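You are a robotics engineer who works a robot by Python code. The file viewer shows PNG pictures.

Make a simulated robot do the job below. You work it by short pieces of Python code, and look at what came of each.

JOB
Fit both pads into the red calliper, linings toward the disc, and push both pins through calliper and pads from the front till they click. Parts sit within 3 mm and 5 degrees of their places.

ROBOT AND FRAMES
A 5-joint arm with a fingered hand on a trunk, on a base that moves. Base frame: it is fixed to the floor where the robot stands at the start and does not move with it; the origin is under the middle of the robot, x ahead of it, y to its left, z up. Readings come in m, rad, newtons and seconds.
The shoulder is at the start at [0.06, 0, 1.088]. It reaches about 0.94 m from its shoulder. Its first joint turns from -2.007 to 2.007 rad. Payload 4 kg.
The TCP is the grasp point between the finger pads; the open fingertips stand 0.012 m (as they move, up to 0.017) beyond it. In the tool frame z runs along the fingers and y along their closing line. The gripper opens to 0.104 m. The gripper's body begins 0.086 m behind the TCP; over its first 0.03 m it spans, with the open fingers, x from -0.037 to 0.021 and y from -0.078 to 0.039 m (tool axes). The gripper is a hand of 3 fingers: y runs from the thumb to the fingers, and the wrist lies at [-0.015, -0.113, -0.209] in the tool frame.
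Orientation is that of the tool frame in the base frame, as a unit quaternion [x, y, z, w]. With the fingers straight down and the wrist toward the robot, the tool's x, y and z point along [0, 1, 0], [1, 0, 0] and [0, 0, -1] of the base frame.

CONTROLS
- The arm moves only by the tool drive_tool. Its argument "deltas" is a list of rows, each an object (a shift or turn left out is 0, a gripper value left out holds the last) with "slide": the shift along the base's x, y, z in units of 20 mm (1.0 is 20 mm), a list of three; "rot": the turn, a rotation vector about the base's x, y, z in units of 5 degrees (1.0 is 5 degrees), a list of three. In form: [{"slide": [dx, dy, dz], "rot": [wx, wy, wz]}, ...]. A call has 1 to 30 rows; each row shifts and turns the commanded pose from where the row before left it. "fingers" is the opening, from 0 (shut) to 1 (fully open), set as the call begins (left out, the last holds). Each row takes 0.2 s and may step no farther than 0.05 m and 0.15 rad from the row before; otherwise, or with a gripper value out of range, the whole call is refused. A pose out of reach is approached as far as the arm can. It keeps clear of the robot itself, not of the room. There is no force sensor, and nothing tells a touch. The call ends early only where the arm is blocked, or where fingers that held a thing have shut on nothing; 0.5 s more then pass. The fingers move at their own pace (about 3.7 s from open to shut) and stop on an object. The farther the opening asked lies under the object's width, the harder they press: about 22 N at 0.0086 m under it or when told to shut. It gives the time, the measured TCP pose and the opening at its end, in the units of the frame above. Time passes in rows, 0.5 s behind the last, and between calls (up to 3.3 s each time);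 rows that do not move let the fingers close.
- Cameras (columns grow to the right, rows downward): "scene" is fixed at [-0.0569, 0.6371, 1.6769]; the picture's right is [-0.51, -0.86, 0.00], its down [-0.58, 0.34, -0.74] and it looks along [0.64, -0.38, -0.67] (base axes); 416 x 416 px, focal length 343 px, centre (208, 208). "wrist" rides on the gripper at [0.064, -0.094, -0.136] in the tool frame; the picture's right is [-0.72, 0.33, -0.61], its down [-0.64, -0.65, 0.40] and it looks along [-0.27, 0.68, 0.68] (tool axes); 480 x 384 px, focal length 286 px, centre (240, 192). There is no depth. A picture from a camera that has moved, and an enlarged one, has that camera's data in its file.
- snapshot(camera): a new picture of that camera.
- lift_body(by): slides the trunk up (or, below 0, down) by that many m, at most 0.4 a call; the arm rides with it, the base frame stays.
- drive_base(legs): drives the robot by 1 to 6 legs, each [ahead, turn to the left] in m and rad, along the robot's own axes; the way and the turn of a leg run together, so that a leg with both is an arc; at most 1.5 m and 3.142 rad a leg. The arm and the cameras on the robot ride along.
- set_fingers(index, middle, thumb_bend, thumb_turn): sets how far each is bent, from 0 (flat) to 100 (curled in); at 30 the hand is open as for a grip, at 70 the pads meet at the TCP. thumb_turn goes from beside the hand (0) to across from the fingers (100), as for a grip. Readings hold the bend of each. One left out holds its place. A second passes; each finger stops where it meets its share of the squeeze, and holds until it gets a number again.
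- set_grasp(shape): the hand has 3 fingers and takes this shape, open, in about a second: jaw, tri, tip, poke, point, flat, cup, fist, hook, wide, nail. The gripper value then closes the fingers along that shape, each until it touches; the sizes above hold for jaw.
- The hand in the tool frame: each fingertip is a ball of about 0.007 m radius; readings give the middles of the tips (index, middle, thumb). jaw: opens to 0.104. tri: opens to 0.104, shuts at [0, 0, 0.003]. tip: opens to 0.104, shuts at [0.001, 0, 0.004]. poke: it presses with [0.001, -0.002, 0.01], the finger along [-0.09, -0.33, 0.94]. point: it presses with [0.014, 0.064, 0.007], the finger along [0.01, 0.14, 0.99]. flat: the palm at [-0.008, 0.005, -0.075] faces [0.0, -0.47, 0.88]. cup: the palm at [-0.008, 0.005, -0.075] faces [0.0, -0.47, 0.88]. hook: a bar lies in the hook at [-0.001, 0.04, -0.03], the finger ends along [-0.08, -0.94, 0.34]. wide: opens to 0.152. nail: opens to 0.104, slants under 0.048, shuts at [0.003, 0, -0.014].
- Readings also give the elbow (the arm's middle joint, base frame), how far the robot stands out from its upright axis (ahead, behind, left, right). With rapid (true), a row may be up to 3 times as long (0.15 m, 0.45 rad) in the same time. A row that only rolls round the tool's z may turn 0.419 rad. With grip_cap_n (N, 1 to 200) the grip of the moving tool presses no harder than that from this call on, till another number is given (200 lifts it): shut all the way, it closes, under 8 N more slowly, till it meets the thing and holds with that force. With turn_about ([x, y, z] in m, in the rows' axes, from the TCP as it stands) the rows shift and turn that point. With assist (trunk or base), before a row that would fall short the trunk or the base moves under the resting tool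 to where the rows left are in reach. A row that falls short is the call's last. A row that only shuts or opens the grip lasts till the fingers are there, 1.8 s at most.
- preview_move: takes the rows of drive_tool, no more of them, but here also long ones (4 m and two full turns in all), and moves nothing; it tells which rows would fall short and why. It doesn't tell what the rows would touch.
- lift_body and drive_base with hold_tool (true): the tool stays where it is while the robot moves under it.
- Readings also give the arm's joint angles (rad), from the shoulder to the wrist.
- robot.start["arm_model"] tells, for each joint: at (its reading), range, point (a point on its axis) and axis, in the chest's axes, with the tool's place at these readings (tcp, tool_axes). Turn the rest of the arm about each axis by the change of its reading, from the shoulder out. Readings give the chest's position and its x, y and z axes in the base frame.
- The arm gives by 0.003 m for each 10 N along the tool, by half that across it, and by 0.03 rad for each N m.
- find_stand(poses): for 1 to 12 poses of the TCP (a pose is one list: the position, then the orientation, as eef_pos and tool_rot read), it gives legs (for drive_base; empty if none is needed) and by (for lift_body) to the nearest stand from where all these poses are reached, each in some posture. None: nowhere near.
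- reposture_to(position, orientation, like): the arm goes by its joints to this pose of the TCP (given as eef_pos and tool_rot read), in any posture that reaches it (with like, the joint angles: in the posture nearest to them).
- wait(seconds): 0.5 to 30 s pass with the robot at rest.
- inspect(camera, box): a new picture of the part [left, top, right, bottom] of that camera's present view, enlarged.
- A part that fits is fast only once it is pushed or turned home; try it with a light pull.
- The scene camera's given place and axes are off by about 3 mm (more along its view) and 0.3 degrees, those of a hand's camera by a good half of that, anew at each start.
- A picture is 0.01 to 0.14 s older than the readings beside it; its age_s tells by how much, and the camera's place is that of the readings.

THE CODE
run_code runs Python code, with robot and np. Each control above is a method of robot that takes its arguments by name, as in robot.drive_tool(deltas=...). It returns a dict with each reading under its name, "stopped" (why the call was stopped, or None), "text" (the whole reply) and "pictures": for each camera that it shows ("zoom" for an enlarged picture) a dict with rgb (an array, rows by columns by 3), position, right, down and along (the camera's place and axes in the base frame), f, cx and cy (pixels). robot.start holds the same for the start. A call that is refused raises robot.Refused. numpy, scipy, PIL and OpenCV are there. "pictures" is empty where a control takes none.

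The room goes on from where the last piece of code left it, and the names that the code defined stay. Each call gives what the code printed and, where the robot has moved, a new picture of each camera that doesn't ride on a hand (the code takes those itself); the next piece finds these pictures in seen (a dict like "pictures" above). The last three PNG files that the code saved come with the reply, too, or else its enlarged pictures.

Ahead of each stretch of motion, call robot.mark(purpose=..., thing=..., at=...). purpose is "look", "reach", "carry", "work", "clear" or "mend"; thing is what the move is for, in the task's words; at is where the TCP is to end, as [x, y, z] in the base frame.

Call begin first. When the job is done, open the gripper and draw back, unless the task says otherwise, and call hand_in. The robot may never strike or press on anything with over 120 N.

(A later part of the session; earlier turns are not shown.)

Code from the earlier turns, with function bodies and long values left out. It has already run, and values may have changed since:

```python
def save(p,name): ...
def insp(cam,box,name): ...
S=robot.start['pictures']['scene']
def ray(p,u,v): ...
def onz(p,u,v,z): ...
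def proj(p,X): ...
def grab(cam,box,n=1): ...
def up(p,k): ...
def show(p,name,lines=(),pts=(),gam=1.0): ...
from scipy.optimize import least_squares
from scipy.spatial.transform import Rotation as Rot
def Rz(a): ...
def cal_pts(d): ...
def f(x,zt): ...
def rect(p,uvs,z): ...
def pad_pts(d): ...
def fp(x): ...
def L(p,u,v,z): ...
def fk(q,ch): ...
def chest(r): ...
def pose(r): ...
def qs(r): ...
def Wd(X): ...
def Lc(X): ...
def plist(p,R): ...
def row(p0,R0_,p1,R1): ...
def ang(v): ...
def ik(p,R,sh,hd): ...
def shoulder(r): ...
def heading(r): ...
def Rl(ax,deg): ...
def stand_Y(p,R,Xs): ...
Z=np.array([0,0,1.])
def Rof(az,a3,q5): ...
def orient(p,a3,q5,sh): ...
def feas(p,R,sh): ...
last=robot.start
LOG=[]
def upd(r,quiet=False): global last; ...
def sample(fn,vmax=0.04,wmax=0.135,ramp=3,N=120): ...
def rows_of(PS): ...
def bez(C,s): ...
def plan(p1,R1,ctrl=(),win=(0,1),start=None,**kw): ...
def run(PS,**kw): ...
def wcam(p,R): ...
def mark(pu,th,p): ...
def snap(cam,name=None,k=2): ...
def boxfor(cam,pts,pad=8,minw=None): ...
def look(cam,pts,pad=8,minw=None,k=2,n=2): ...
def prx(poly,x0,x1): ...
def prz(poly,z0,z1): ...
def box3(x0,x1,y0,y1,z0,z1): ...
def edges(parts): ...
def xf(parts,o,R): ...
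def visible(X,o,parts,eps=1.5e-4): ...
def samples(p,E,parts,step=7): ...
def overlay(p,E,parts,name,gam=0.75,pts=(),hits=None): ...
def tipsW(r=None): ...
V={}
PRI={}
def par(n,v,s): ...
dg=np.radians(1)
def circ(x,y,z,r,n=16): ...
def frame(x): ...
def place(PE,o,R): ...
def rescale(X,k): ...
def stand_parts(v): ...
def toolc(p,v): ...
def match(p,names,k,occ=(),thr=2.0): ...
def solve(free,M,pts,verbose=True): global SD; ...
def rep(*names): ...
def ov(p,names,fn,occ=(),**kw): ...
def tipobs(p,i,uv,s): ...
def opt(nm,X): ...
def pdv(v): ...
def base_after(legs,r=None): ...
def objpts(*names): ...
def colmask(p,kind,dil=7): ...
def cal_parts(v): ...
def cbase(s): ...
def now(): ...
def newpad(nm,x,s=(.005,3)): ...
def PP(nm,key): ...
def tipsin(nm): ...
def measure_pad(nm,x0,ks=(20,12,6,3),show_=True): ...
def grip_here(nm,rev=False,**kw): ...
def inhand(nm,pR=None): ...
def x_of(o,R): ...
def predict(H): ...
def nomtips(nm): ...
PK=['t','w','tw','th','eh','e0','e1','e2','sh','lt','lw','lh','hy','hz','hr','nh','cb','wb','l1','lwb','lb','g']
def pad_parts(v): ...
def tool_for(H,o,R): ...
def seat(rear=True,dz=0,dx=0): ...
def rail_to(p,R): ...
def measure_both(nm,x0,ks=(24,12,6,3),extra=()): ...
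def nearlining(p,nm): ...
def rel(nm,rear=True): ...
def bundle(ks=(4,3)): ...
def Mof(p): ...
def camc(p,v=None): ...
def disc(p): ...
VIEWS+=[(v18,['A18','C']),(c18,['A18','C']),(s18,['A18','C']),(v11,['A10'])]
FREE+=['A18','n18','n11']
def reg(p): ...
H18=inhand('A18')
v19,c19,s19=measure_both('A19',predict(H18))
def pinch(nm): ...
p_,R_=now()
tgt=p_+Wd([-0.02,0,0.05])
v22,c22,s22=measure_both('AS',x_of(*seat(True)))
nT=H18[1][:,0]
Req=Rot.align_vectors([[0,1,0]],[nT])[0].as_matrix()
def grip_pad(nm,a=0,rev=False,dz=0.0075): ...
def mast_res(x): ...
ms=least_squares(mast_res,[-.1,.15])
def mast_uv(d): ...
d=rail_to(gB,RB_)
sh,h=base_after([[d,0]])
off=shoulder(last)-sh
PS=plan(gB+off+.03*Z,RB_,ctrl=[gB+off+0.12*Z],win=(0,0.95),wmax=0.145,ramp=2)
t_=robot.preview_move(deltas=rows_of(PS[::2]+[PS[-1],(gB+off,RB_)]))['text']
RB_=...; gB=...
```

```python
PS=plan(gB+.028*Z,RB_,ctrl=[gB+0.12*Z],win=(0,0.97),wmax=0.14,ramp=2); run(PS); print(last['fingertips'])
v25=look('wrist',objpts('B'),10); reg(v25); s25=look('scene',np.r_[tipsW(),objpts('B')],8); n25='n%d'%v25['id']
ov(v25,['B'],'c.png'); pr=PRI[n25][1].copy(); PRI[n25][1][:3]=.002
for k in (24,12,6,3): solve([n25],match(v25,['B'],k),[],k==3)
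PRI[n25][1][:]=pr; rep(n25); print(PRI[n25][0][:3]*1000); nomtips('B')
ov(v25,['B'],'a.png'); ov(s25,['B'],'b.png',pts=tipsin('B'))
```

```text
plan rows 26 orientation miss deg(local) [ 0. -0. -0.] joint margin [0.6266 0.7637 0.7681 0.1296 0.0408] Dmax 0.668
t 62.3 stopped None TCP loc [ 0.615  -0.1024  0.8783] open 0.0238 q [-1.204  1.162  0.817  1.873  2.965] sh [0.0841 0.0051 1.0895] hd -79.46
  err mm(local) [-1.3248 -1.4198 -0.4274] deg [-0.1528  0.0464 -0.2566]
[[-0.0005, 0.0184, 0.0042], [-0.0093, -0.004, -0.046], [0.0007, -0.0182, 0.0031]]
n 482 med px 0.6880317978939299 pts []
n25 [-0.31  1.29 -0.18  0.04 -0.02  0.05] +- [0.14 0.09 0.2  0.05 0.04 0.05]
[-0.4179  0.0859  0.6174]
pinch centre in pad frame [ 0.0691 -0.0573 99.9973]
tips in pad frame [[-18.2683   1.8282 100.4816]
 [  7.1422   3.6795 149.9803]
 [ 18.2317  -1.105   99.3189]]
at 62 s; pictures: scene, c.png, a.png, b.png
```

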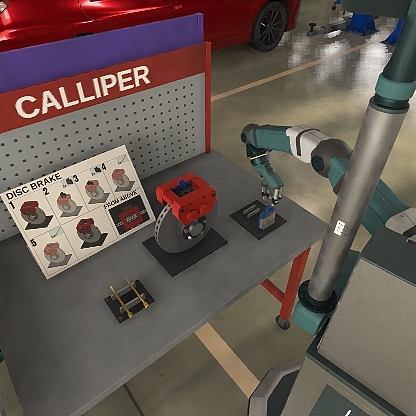

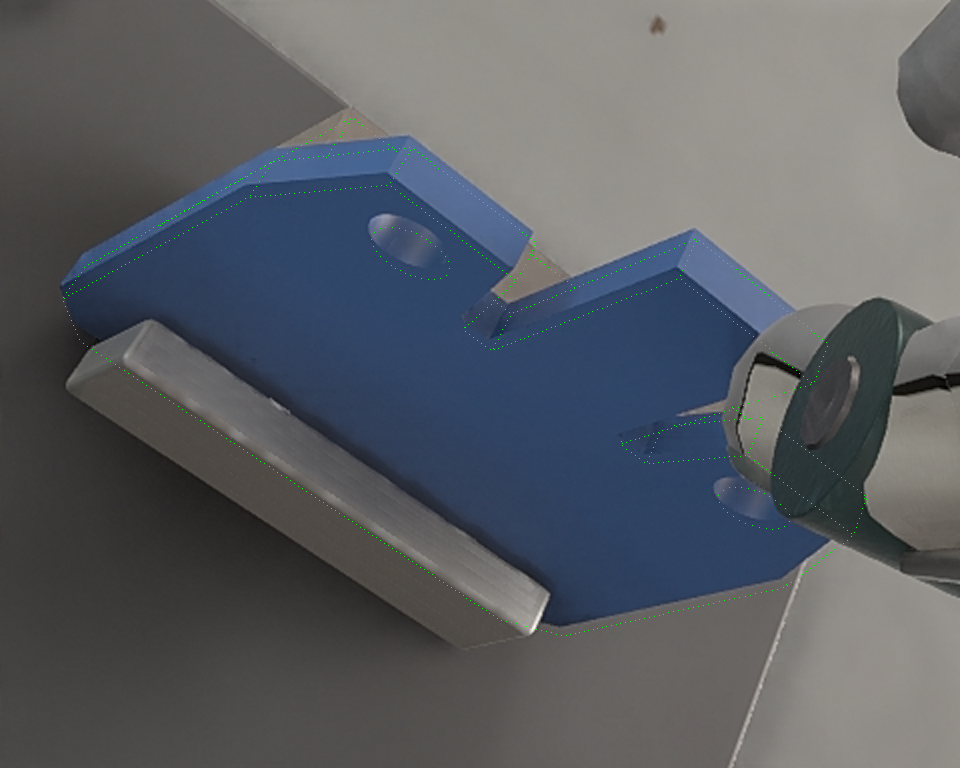

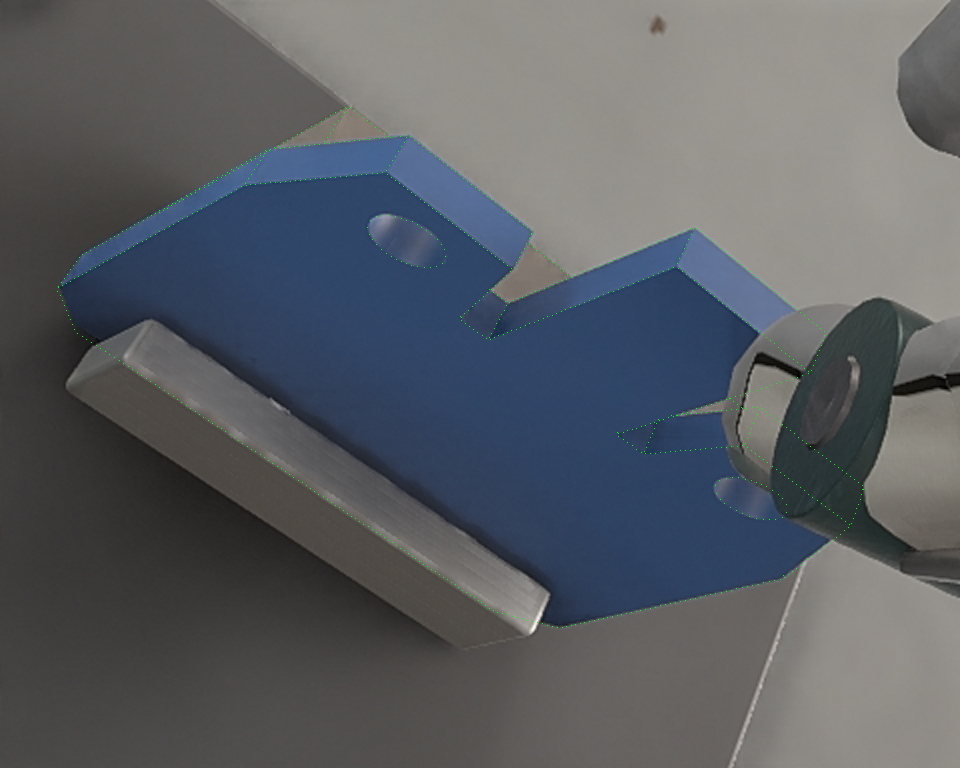

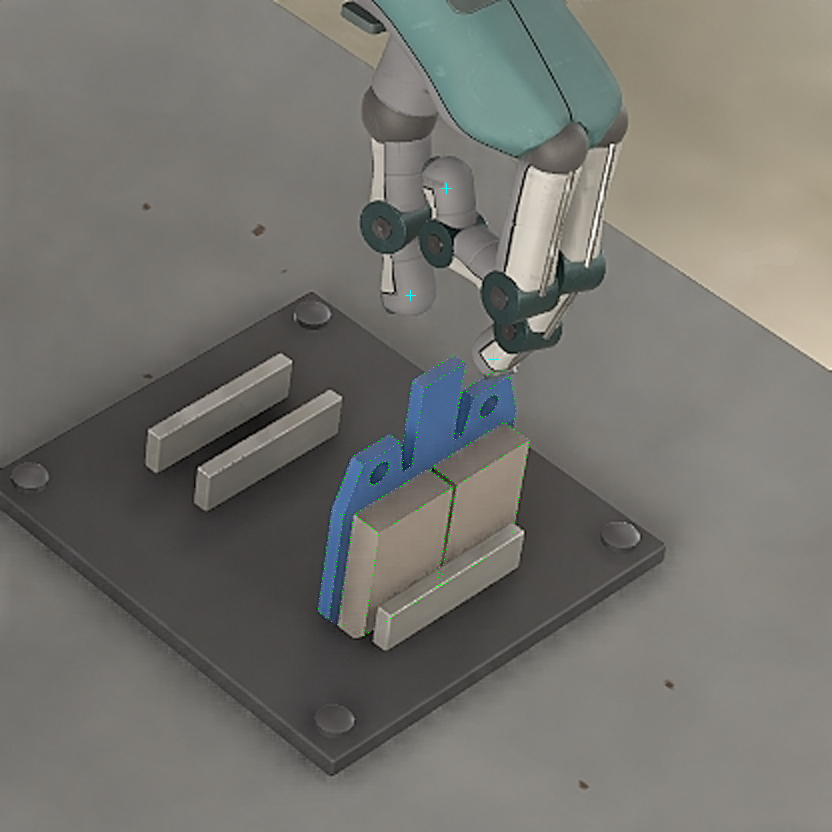

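```python
v25['mask']=colmask(v25,'b',6)
VIEWS+=[(v25,['B']),(c19,['A19','C']),(v22,['AS','C']),(c22,['AS','C']),(s22,['AS','C'])]; FREE+=[n25,'A19','n19','AS','n23']
for n in ('n19','n23'): PRI[n][1][:3]=.0006
bundle(); rep('dW','B','C','AS','pd',n25); nomtips('B')
gB,RB_=grip_here('B',True)
PS=plan(gB,RB_,start=now(),vmax=0.009,ramp=2); run(PS)
def measure_pad(nm,x0,ks=(20,12,6,3),show_=True):
    newpad(nm,x0); a=look('wrist',objpts(nm),8); b=look('scene',objpts(nm),8); reg(a); n='n%d'%a['id']
    for k in ks: solve([nm,n],match(a,[nm],k)+match(b,[nm],max(3,k/2)),[],k==3)
    rep(nm); nomtips(nm)
    if show_: ov(a,[nm],'a.png'); ov(b,[nm],'b.png')
    return a,b
v26,s26=measure_pad('B26',V['B'])
e=pinch('B26')-[1.5,0,72.6]
if np.all(np.abs(e)<[1.2,2,1.3]):
    r=upd(robot.drive_tool(deltas=[{}]*9,fingers=0)); print(r['fingertips'],r['bend'])
    v27,s27=measure_pad('B27',V['B26'])
```

```text
dW [-0.59 -1.53 -1.68 -0.1  -0.11  0.21] +- [0.29 0.29 0.37 0.03 0.04 0.06]
B [ 614.44 -101.53  774.77   -0.06    0.      0.15] +- [0.28 0.28 0.48 0.06 0.05 0.07]
C [ 704.11  188.57 1028.5     0.      0.      0.15] +- [0.37 0.33 0.48 0.01 0.01 0.06]
AS [725.25 188.05 964.59  -0.02   0.11  -0.44] +- [0.4  0.36 0.55 0.12 0.12 0.12]
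pd [ 4.61 38.01  9.03 79.99 62.04 12.95 15.98 32.   44.06 10.48 33.04 42.12 24.   54.07  4.12 48.07 -7.59 31.51 -3.01 33.18 -2.04  0.9 ] +- [0.01 0.05 0.02 0.21 0.2  0.04 0.03 0.05 0.22 0.02 0.04 0.19 0.04 0.2  0.02 0.19 0.57 0.52 0.3  0.06 0.18 0.01]
n25 [-0.26  0.57  0.29  0.   -0.07  0.06] +- [0.47 0.46 0.32 0.05 0.06 0.05]
pinch centre in pad frame [  0.1329  -0.5083 100.2878]
tilt 6.859606103502243
plan rows 5 orientation miss deg(local) [-0. -0.  0.] joint margin [0.7496 1.4784 0.7608 0.1386 0.0373] Dmax 0.669
t 63.5 stopped None TCP loc [ 0.6182 -0.1004  0.8509] open 0.0238 q [-1.208  1.22   0.784  1.848  2.967] sh [0.0842 0.0051 1.0895] hd -79.46
  err mm(local) [2.0275 0.9508 0.0628] deg [-0.2997  0.0339 -0.1608]
n 706 med px 0.4611068778487759 pts []
B26 [ 613.69 -100.82  774.82    0.44    0.78    0.23] +- [0.29 0.37 0.41 0.11 0.09 0.1 ]
pinch centre in pad frame [ 2.7414  0.0906 73.4645]
at 64 s; pictures: scene, a.png, b.png
```

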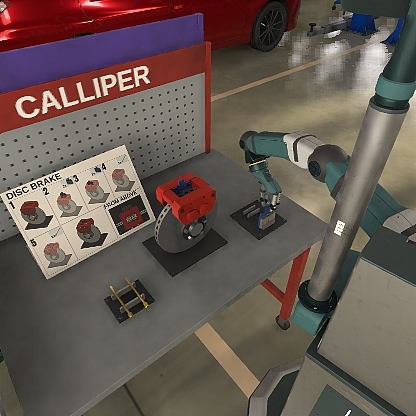

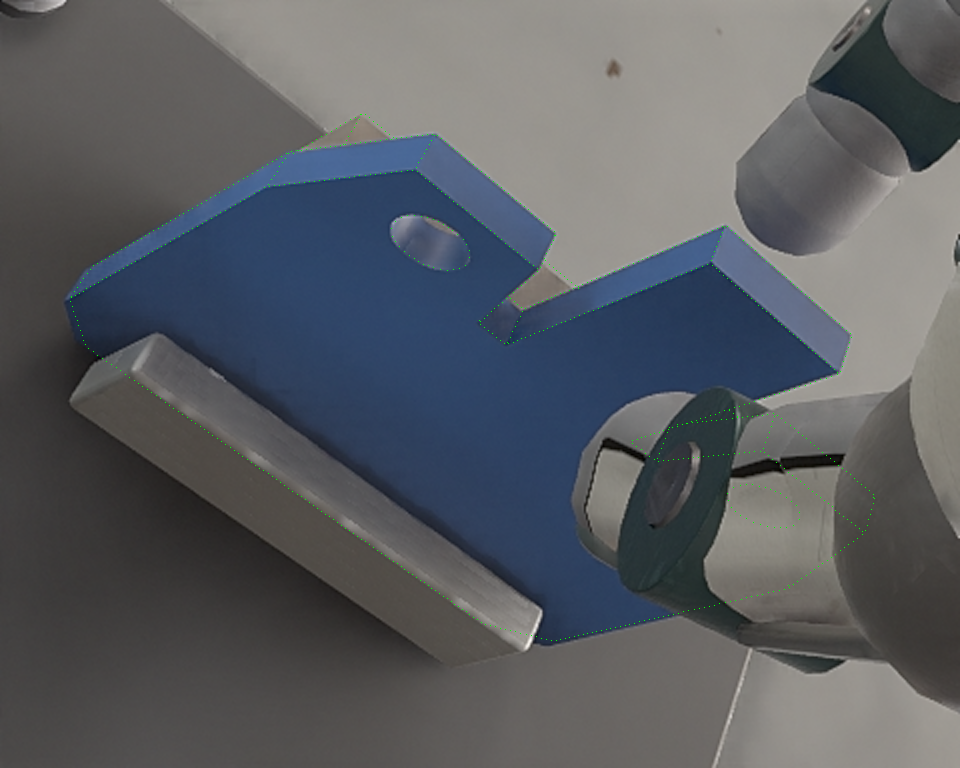

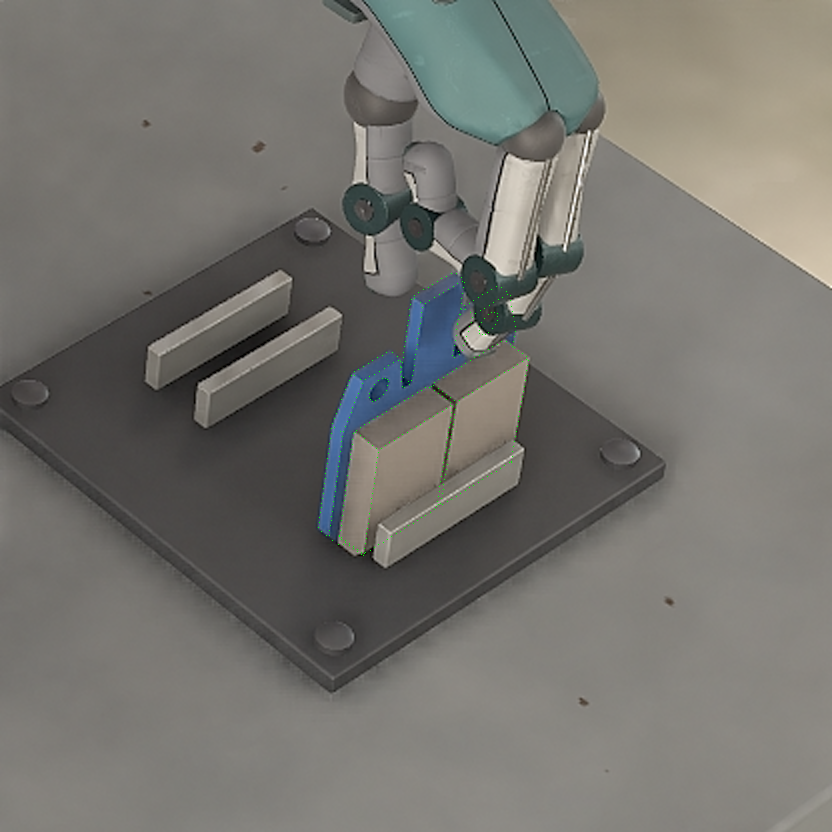

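```python
_pp=pad_parts; E_=_pp(V)[1]; KEEP=E_[:,:,2].min(1)>-0.005
def pad_parts(v):
    P,E=_pp(v); return P,E[KEEP]
V['pd'][PK.index('cb')]=-.006; PRI['pd'][0][PK.index('cb')]=-.006
n26='n%d'%v26['id']; VIEWS+=[(v26,['B'])]; FREE+=[n26]; bundle((8,4,3)); rep('dW','B','C',n26); nomtips('B')
e=pinch('B')-[1.4,0,72.4]; p_,R_=now(); PS=plan(p_-Wd(e)/1000,R_,start=now(),ramp=1)
run(PS+[PS[-1]]*9,fingers=0); print(last['fingertips'],last['bend'])
v27,s27=measure_pad('B27',V['B'])
```

```text
dW [-0.42 -1.49 -1.74 -0.11 -0.1   0.22] +- [0.25 0.26 0.36 0.03 0.03 0.06]
B [ 614.56 -101.32  774.44   -0.04    0.      0.14] +- [0.23 0.23 0.49 0.05 0.06 0.07]
C [ 704.19  188.79 1028.62    0.     -0.      0.14] +- [0.35 0.3  0.47 0.01 0.01 0.06]
n26 [-0.35 -0.7   1.04  0.04 -0.02 -0.08] +- [0.38 0.36 0.29 0.05 0.06 0.05]
pinch centre in pad frame [ 2.9653  0.1441 73.9754]
plan rows 1 orientation miss deg(local) [ 0.0073 -0.0013 -0.007 ] joint margin [0.748  1.4827 0.7485 0.1603 0.0333] Dmax 0.67
t 65.9 stopped None TCP loc [ 0.6166 -0.1004  0.8495] open 0.0013 q [-1.206  1.218  0.796  1.838  2.965] sh [0.0842 0.005  1.0895] hd -79.46
  err mm(local) [ 0.3998  0.8182 -0.8646] deg [ 0.0195 -0.0538 -0.007 ]
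[[0.0006, 0.0062, 0.0043], [-0.0092, -0.0016, -0.0571], [-0.0001, -0.0068, 0.0026]] [70.0, 99.0, 69.0, 100.0]
n 668 med px 0.19290144834998785 pts []
B27 [ 614.87 -101.39  774.75   -0.01   -0.51    1.11] +- [0.3  0.37 0.41 0.1  0.12 0.09]
pinch centre in pad frame [ 1.8628  0.0471 71.3619]
at 66 s; pictures: scene, a.png, b.png
```

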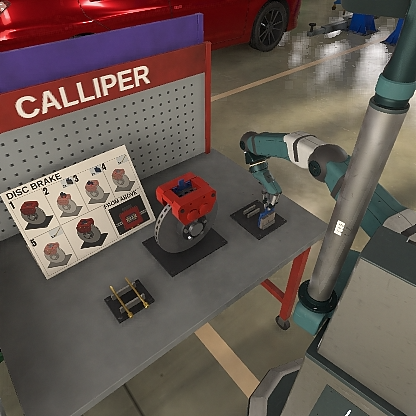

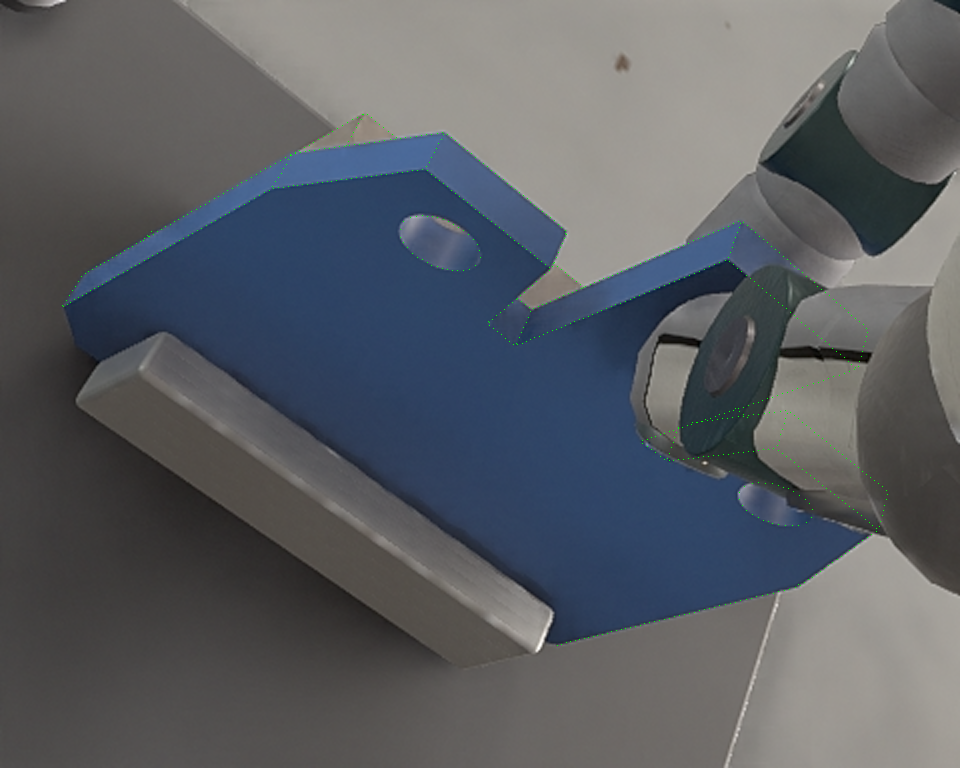

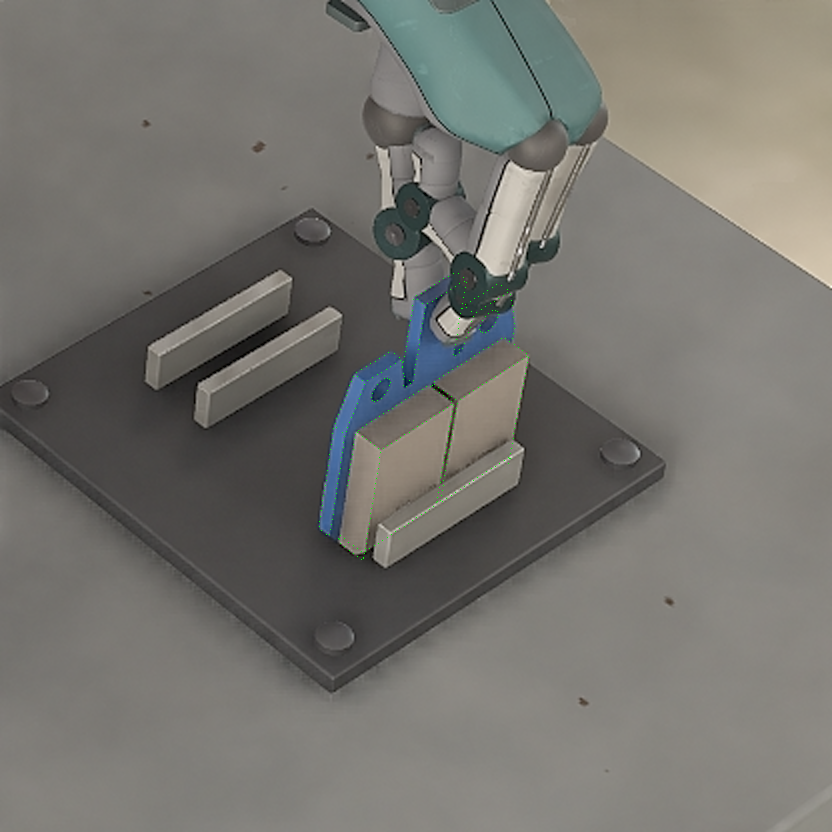

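```python
H27=inhand('B27'); mark('carry','front pad',tool_for(H27,*seat(False))[0])
p_,R_=now(); PS=plan(p_+0.03*Z,R_,start=now(),vmax=0.008,ramp=3); run(PS); print(last['fingertips'],last['bend'])
v28,s28=measure_pad('B28',predict(H27),ks=(30,20,12,6,3)); H28=inhand('B28'); print(H27[1][:,0],H28[1][:,0])
```

```text
plan rows 6 orientation miss deg(local) [-0.0353  0.0065  0.034 ] joint margin [0.7487 1.483  0.7624 0.131  0.0347] Dmax 0.669
t 67.5 stopped None TCP loc [ 0.6164 -0.1008  0.8807] open 0.0006 q [-1.206  1.169  0.799  1.881  2.965] sh [0.0843 0.005  1.0895] hd -79.46
  err mm(local) [0.0936 0.3742 1.0449] deg [-0.0065 -0.014  -0.0509]
[[0.0006, 0.0062, 0.0043], [-0.009, -0.0016, -0.058], [-0.0001, -0.0068, 0.0026]] [70.0, 100.0, 69.0, 100.0]
n 681 med px 0.1903138196715728 pts []
B28 [ 617.08 -101.17  805.72   -0.07   -1.86    1.27] +- [0.3  0.37 0.4  0.1  0.12 0.09]
pinch centre in pad frame [ 1.7473  0.1509 71.3715]
[-0.0684 -0.996  -0.058 ] [-0.074  -0.994  -0.0811]
at 67 s; pictures: scene, a.png, b.png
```

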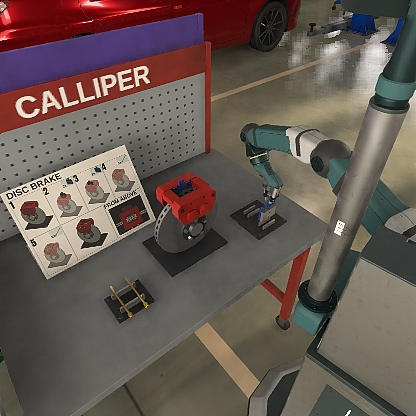

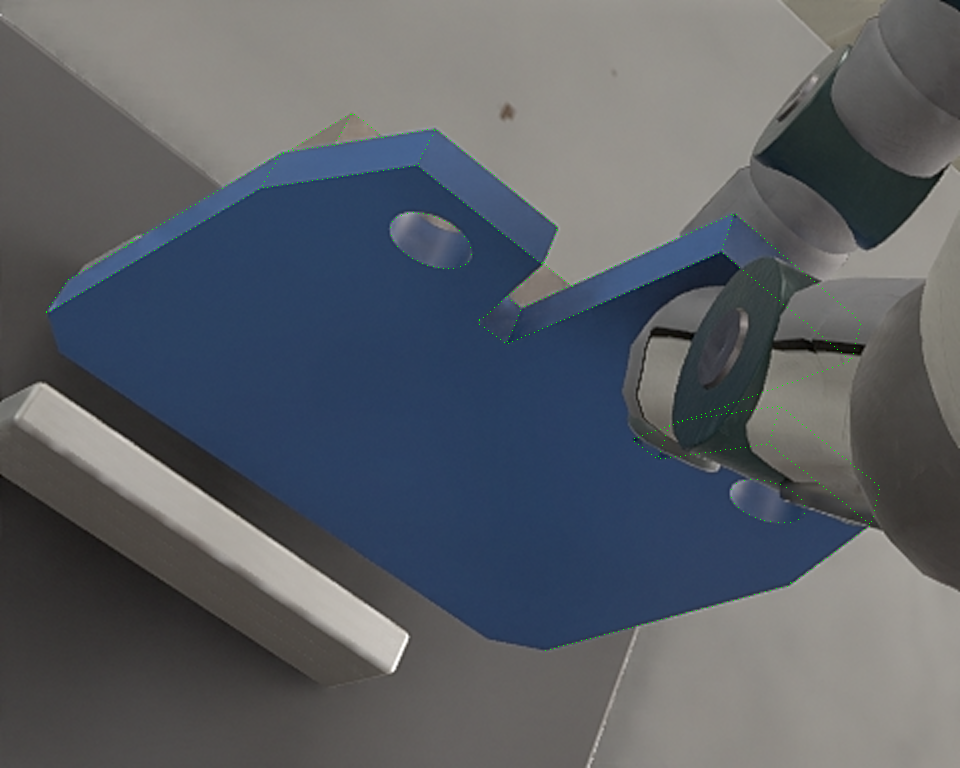

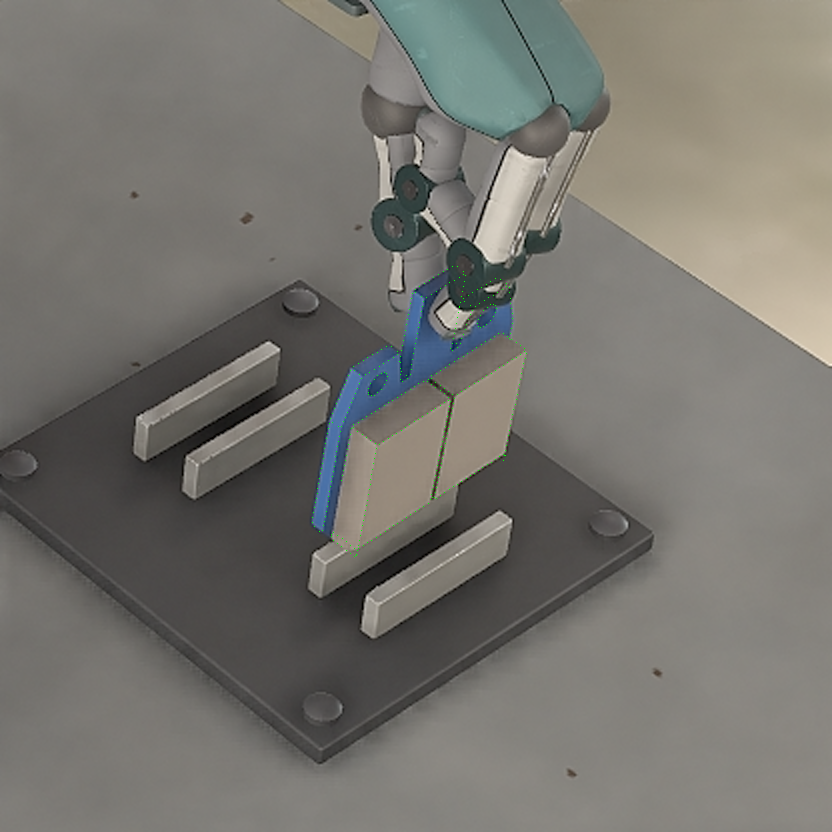

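```python
pt,Rt=tool_for(H28,*seat(False,0.092)); d=rail_to(pt,Rt); sh,h=base_after([[d,0]]); off=shoulder(last)-sh; print(d,Lc(sh))
p_,R_=now(); PSall=plan(pt+off,Rt,ctrl=[p_+0.12*Z],start=now(),wmax=0.13,ramp=3)
run(PSall[:8]); print(last['fingertips'])
v29,s29=measure_pad('B29',predict(H28),ks=(40,30,20,12,6,3)); H29=inhand('B29'); dev=Rot.from_matrix(H29[1]@H28[1].T).as_rotvec()/dg; print('in-hand turn',dev)
```

```text
-0.308759047752874 [0.0282 0.3086 1.0894]
plan rows 29 orientation miss deg(local) [ 0. -0.  0.] joint margin [0.7478 0.7567 0.7704 0.1287 0.0336] Dmax 0.668
t 69.3 stopped None TCP loc [ 0.6227 -0.1009  0.9337] open 0.0006 q [-1.159  0.81   1.234  1.477  2.231] sh [0.0844 0.005  1.0895] hd -79.46
  err mm(local) [-0.5385  0.6534 -3.2142] deg [0.2177 0.3144 0.5143]
[[0.0006, 0.0062, 0.0043], [-0.009, -0.0016, -0.058], [-0.0001, -0.0068, 0.0026]]
n 586 med px 0.29724556849404904 pts []
B29 [640.2  -77.09 866.45  14.61 -20.93  35.18] +- [0.32 0.39 0.4  0.09 0.12 0.09]
pinch centre in pad frame [ 1.7714  0.2664 71.2887]
in-hand turn [-3.9662  2.3845  0.0587]
at 69 s; pictures: scene, a.png, b.png
```

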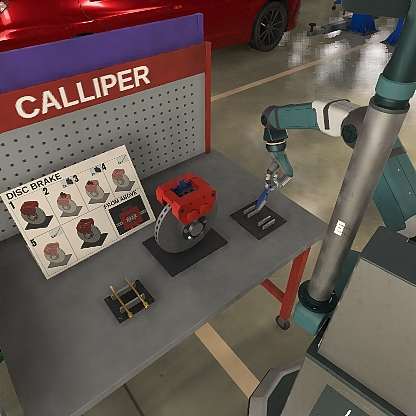

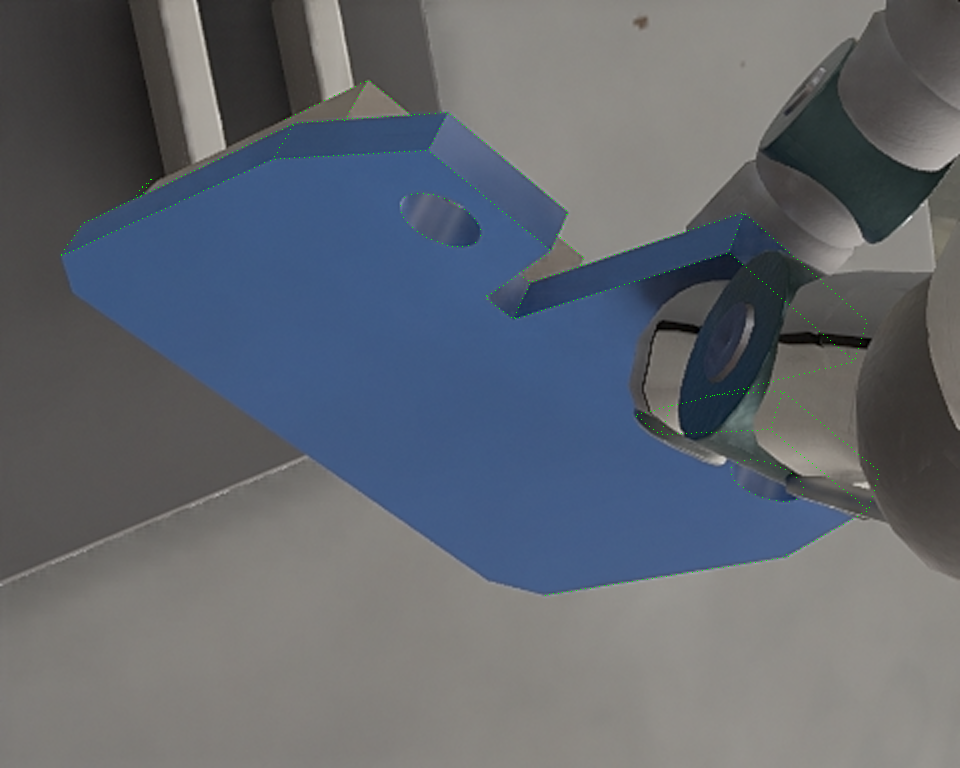

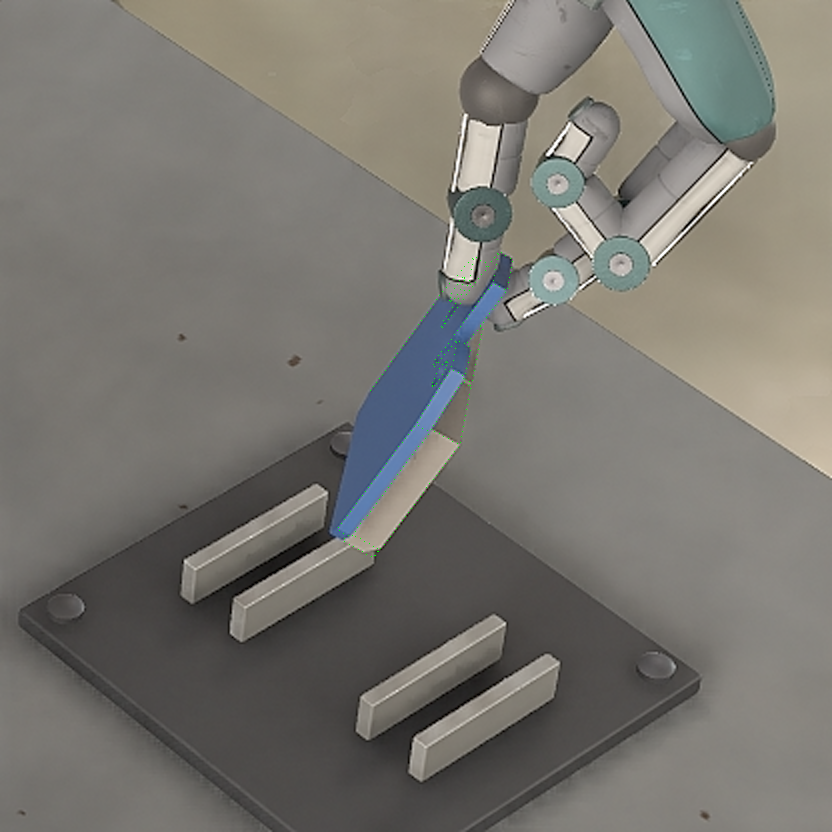

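```python
run(PSall[7:]); print(last['fingertips'])
v30,s30=measure_pad('B30',predict(H28),ks=(40,30,20,12,6,3)); H30=inhand('B30'); print('in-hand turn',Rot.from_matrix(H30[1]@H28[1].T).as_rotvec()/dg)
pt,Rt=tool_for(H30,*seat(False,0.092)); d=rail_to(pt,Rt); sh,h=base_after([[d,0]]); print(d,Lc(sh),mast_uv(d))
```

```text
t 74.0 stopped None TCP loc [ 0.7363 -0.1166  1.13  ] open 0.0006 q [-1.19   0.44   1.379  0.581 -0.176] sh [0.0843 0.005  1.0895] hd -79.46
  err mm(local) [-0.855  -1.4911 -1.2386] deg [-0.3871  0.2321  0.1454]
[[0.0006, 0.0062, 0.0043], [-0.009, -0.0016, -0.058], [-0.0001, -0.0068, 0.0026]]
n 613 med px 0.2596721064693536 pts []
B30 [ 739.41 -116.31 1054.48    1.2    -0.88 -178.32] +- [0.4  0.42 0.33 0.2  0.16 0.09]
pinch centre in pad frame [ 1.7348  0.2506 71.4431]
in-hand turn [-1.1442 -0.0773 -1.2128]
-0.3245388630478624 [0.0253 0.3241 1.0894] [[249. 292.]
 [258. 229.]
 [264. 187.]]
at 74 s; pictures: scene, a.png, b.png
```

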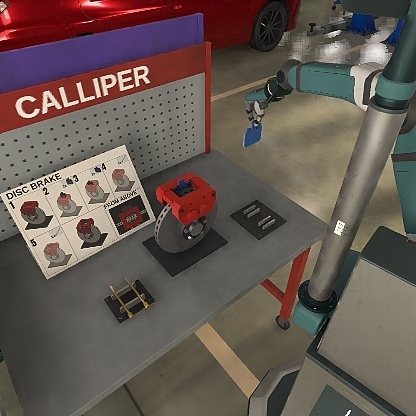

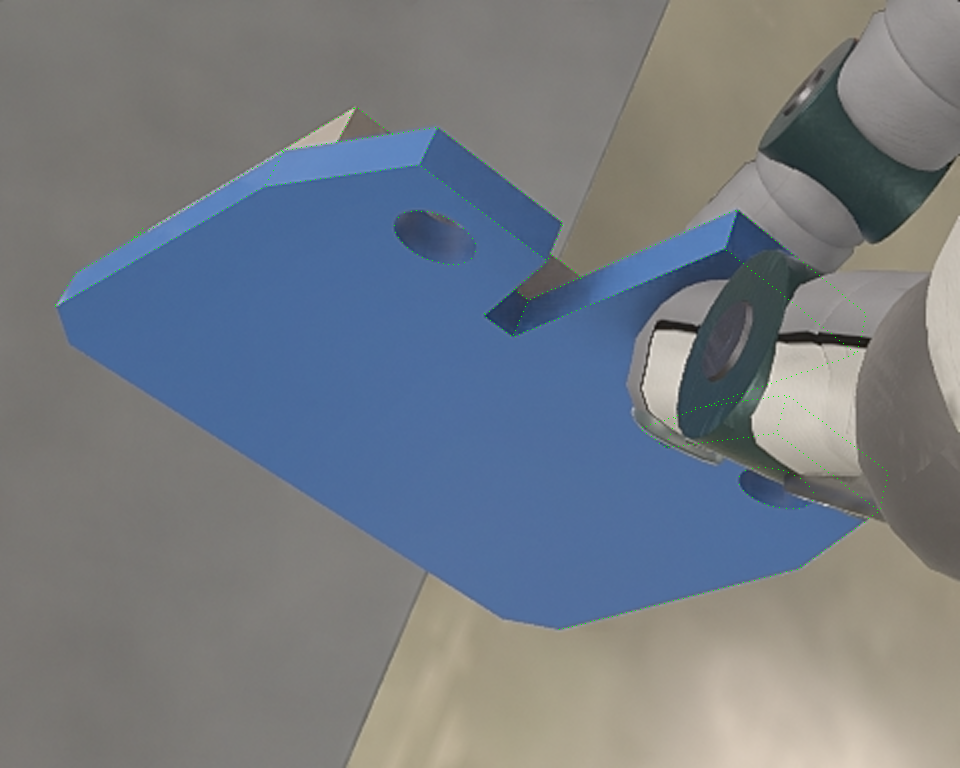

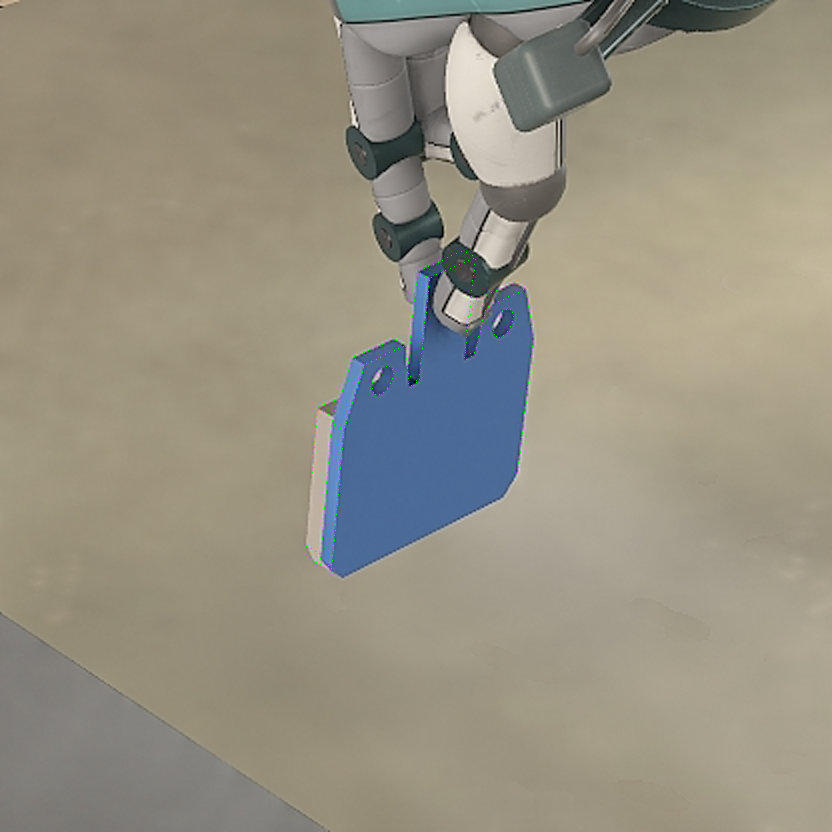

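```python
upd(robot.drive_base(legs=[[d+0.002,0.0]]))
v31,c31,s31=measure_both('B31',predict(H30),extra=['AS']); rel('B31',False); H31=inhand('B31')
pt,Rt=tool_for(H31,*seat(False,0.072,-0.0025)); PS=plan(pt,Rt,ctrl=[pt+0.016*Z],start=now(),vmax=0.008,ramp=2)
ov(v31,['B31','C'],'a.png',['AS']);ov(s31,['B31','C'],'b.png',['AS'])
```

```text
t 76.4 stopped None TCP loc [0.6772 0.2052 1.1296] open 0.0006 q [-1.19   0.44   1.379  0.579 -0.175] sh [0.0247 0.3265 1.0879] hd -79.35
n 1761 med px 0.3635647608890386 pts []
B31 [ 680.14  205.74 1054.62    0.83    0.2  -178.29] +- [0.16 0.12 0.18 0.2  0.14 0.09]
n31 [ 0.31 -0.03 -0.11  0.18 -0.16  0.  ] +- [0.09 0.08 0.1  0.04 0.04 0.03]
pinch centre in pad frame [ 1.6527  0.3257 71.3736]
pad vs seat mm [-2.88 17.01 90.36] deg [ 0.13 -0.53  1.58]
plan rows 5 orientation miss deg(local) [ 0.2087 -0.0466  0.1794] joint margin [0.7669 0.7578 1.1922 1.4199 2.8272] Dmax 0.589
at 76 s; pictures: scene, a.png, b.png
```

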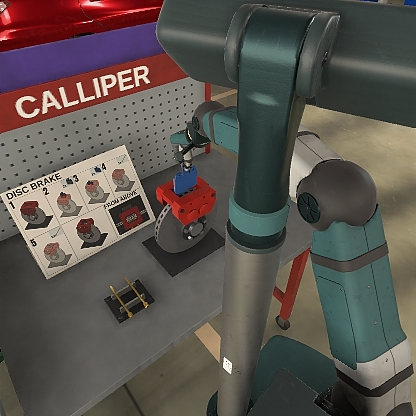

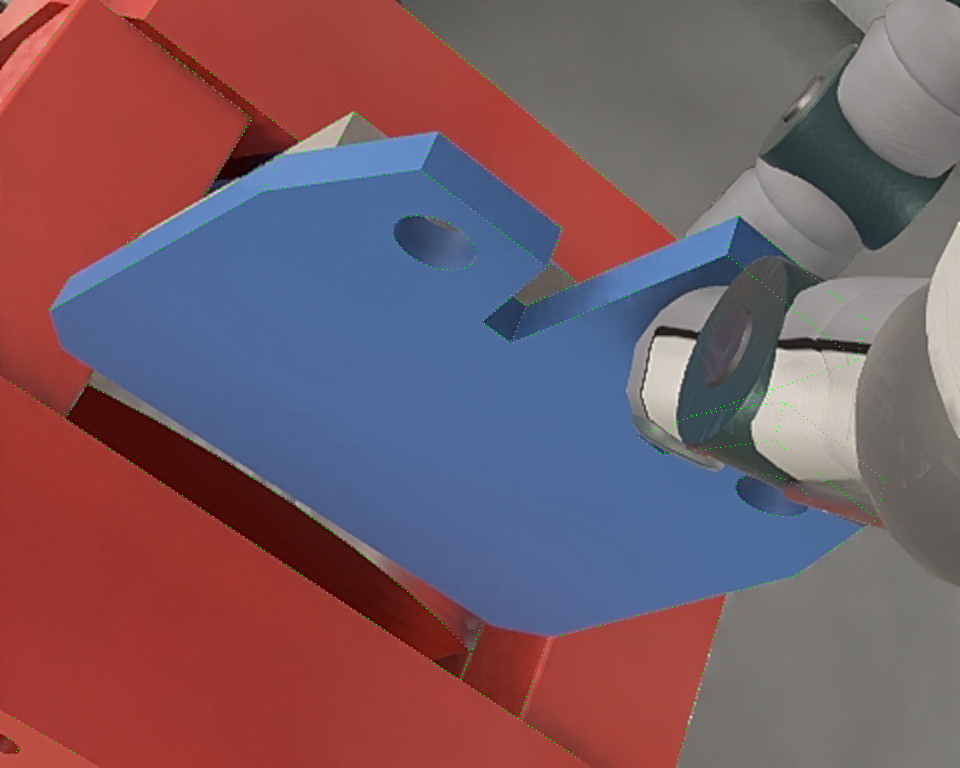

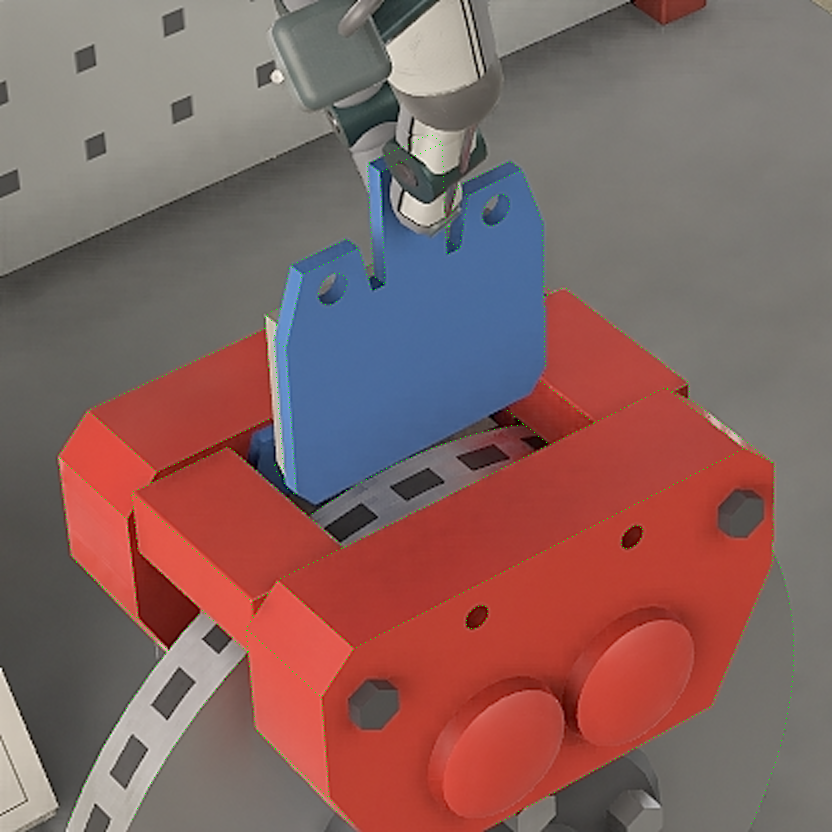

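```python
run(PS)
v32,c32,s32=measure_both('B32',predict(H31),extra=['AS']); rel('B32',False); H32=inhand('B32')
ov(v32,['B32','C'],'a.png',['AS']);ov(s32,['B32','C'],'b.png',['AS'])
```

```text
t 77.6 stopped None TCP loc [0.6837 0.1883 1.1102] open 0.0006 q [-1.168  0.48   1.372  0.552 -0.173] sh [0.0245 0.323  1.088 ] hd -79.35
  err mm(local) [ 0.1229 -0.0863 -0.9493] deg [ 0.089  -0.1681  0.0157]
n 1671 med px 0.27535318216962806 pts []
B32 [ 685.76  187.42 1035.33    0.57   -0.44 -179.73] +- [0.16 0.12 0.18 0.2  0.15 0.09]
n32 [-0.39 -0.86  0.16 -0.06 -0.07 -0.02] +- [0.07 0.07 0.1  0.04 0.04 0.03]
pinch centre in pad frame [ 1.775   0.2229 71.5201]
pad vs seat mm [ 2.7  -1.32 71.07] deg [-0.28 -0.36  0.13]
at 78 s; pictures: scene, a.png, b.png
```

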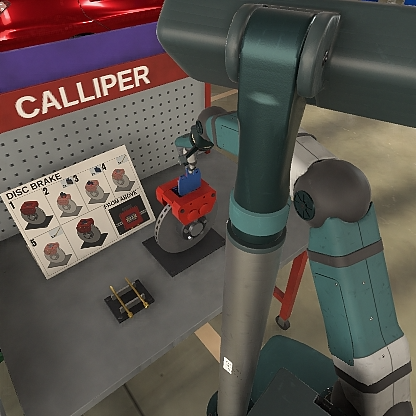

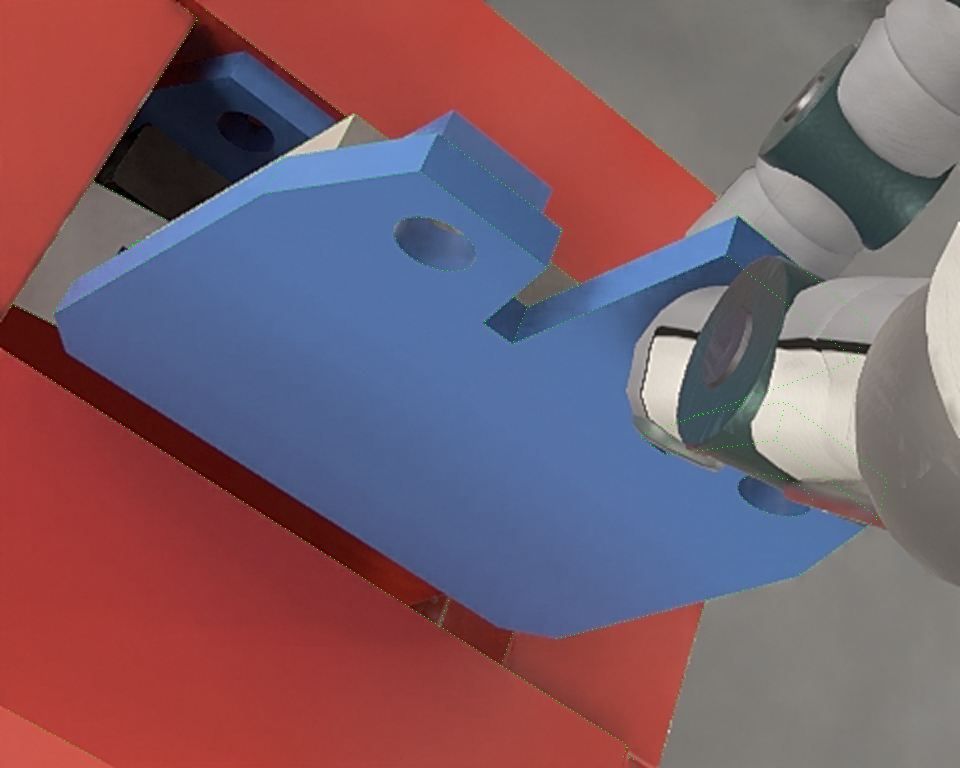

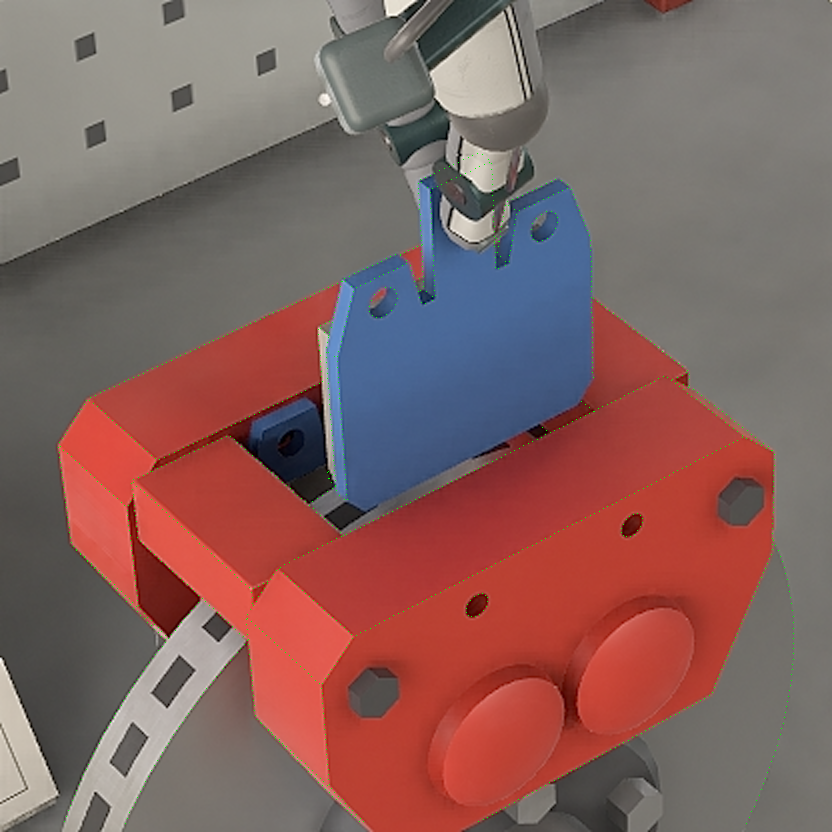

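```python
pt,Rt=tool_for(H32,*seat(False,0.054,0.0)); p_,R_=now()
PS=plan(pt,Rt,ctrl=[p_+Wd([0,0.0013,-0.006])],start=now(),vmax=0.006,ramp=2); run(PS)
v33,c33,s33=measure_both('B33',predict(H32),extra=['AS']); rel('B33',False); H33=inhand('B33')
ov(v33,['B33','C'],'a.png',['AS']);ov(s33,['B33','C'],'b.png',['AS'])
```

```text
plan rows 4 orientation miss deg(local) [ 0.0289 -0.0063  0.0246] joint margin [0.785  0.797  1.1637 1.4524 2.8317] Dmax 0.586
t 78.9 stopped None TCP loc [0.6811 0.1886 1.0945] open 0.0006 q [-1.169  0.487  1.401  0.522 -0.169] sh [0.0246 0.323  1.088 ] hd -79.35
  err mm(local) [0.0539 0.1388 1.2045] deg [-0.1176  0.0991  0.1006]
n 1674 med px 0.28422268462093714 pts []
B33 [ 683.12  188.81 1019.62   -0.23   -0.33 -179.78] +- [0.18 0.13 0.19 0.22 0.16 0.09]
n33 [ 0.32  0.14 -0.07  0.04 -0.01 -0.09] +- [0.06 0.06 0.09 0.04 0.04 0.03]
pinch centre in pad frame [ 1.6343  0.3269 71.2818]
pad vs seat mm [ 0.06  0.07 55.36] deg [-0.21  0.14  0.08]
at 79 s; pictures: scene, a.png, b.png
```

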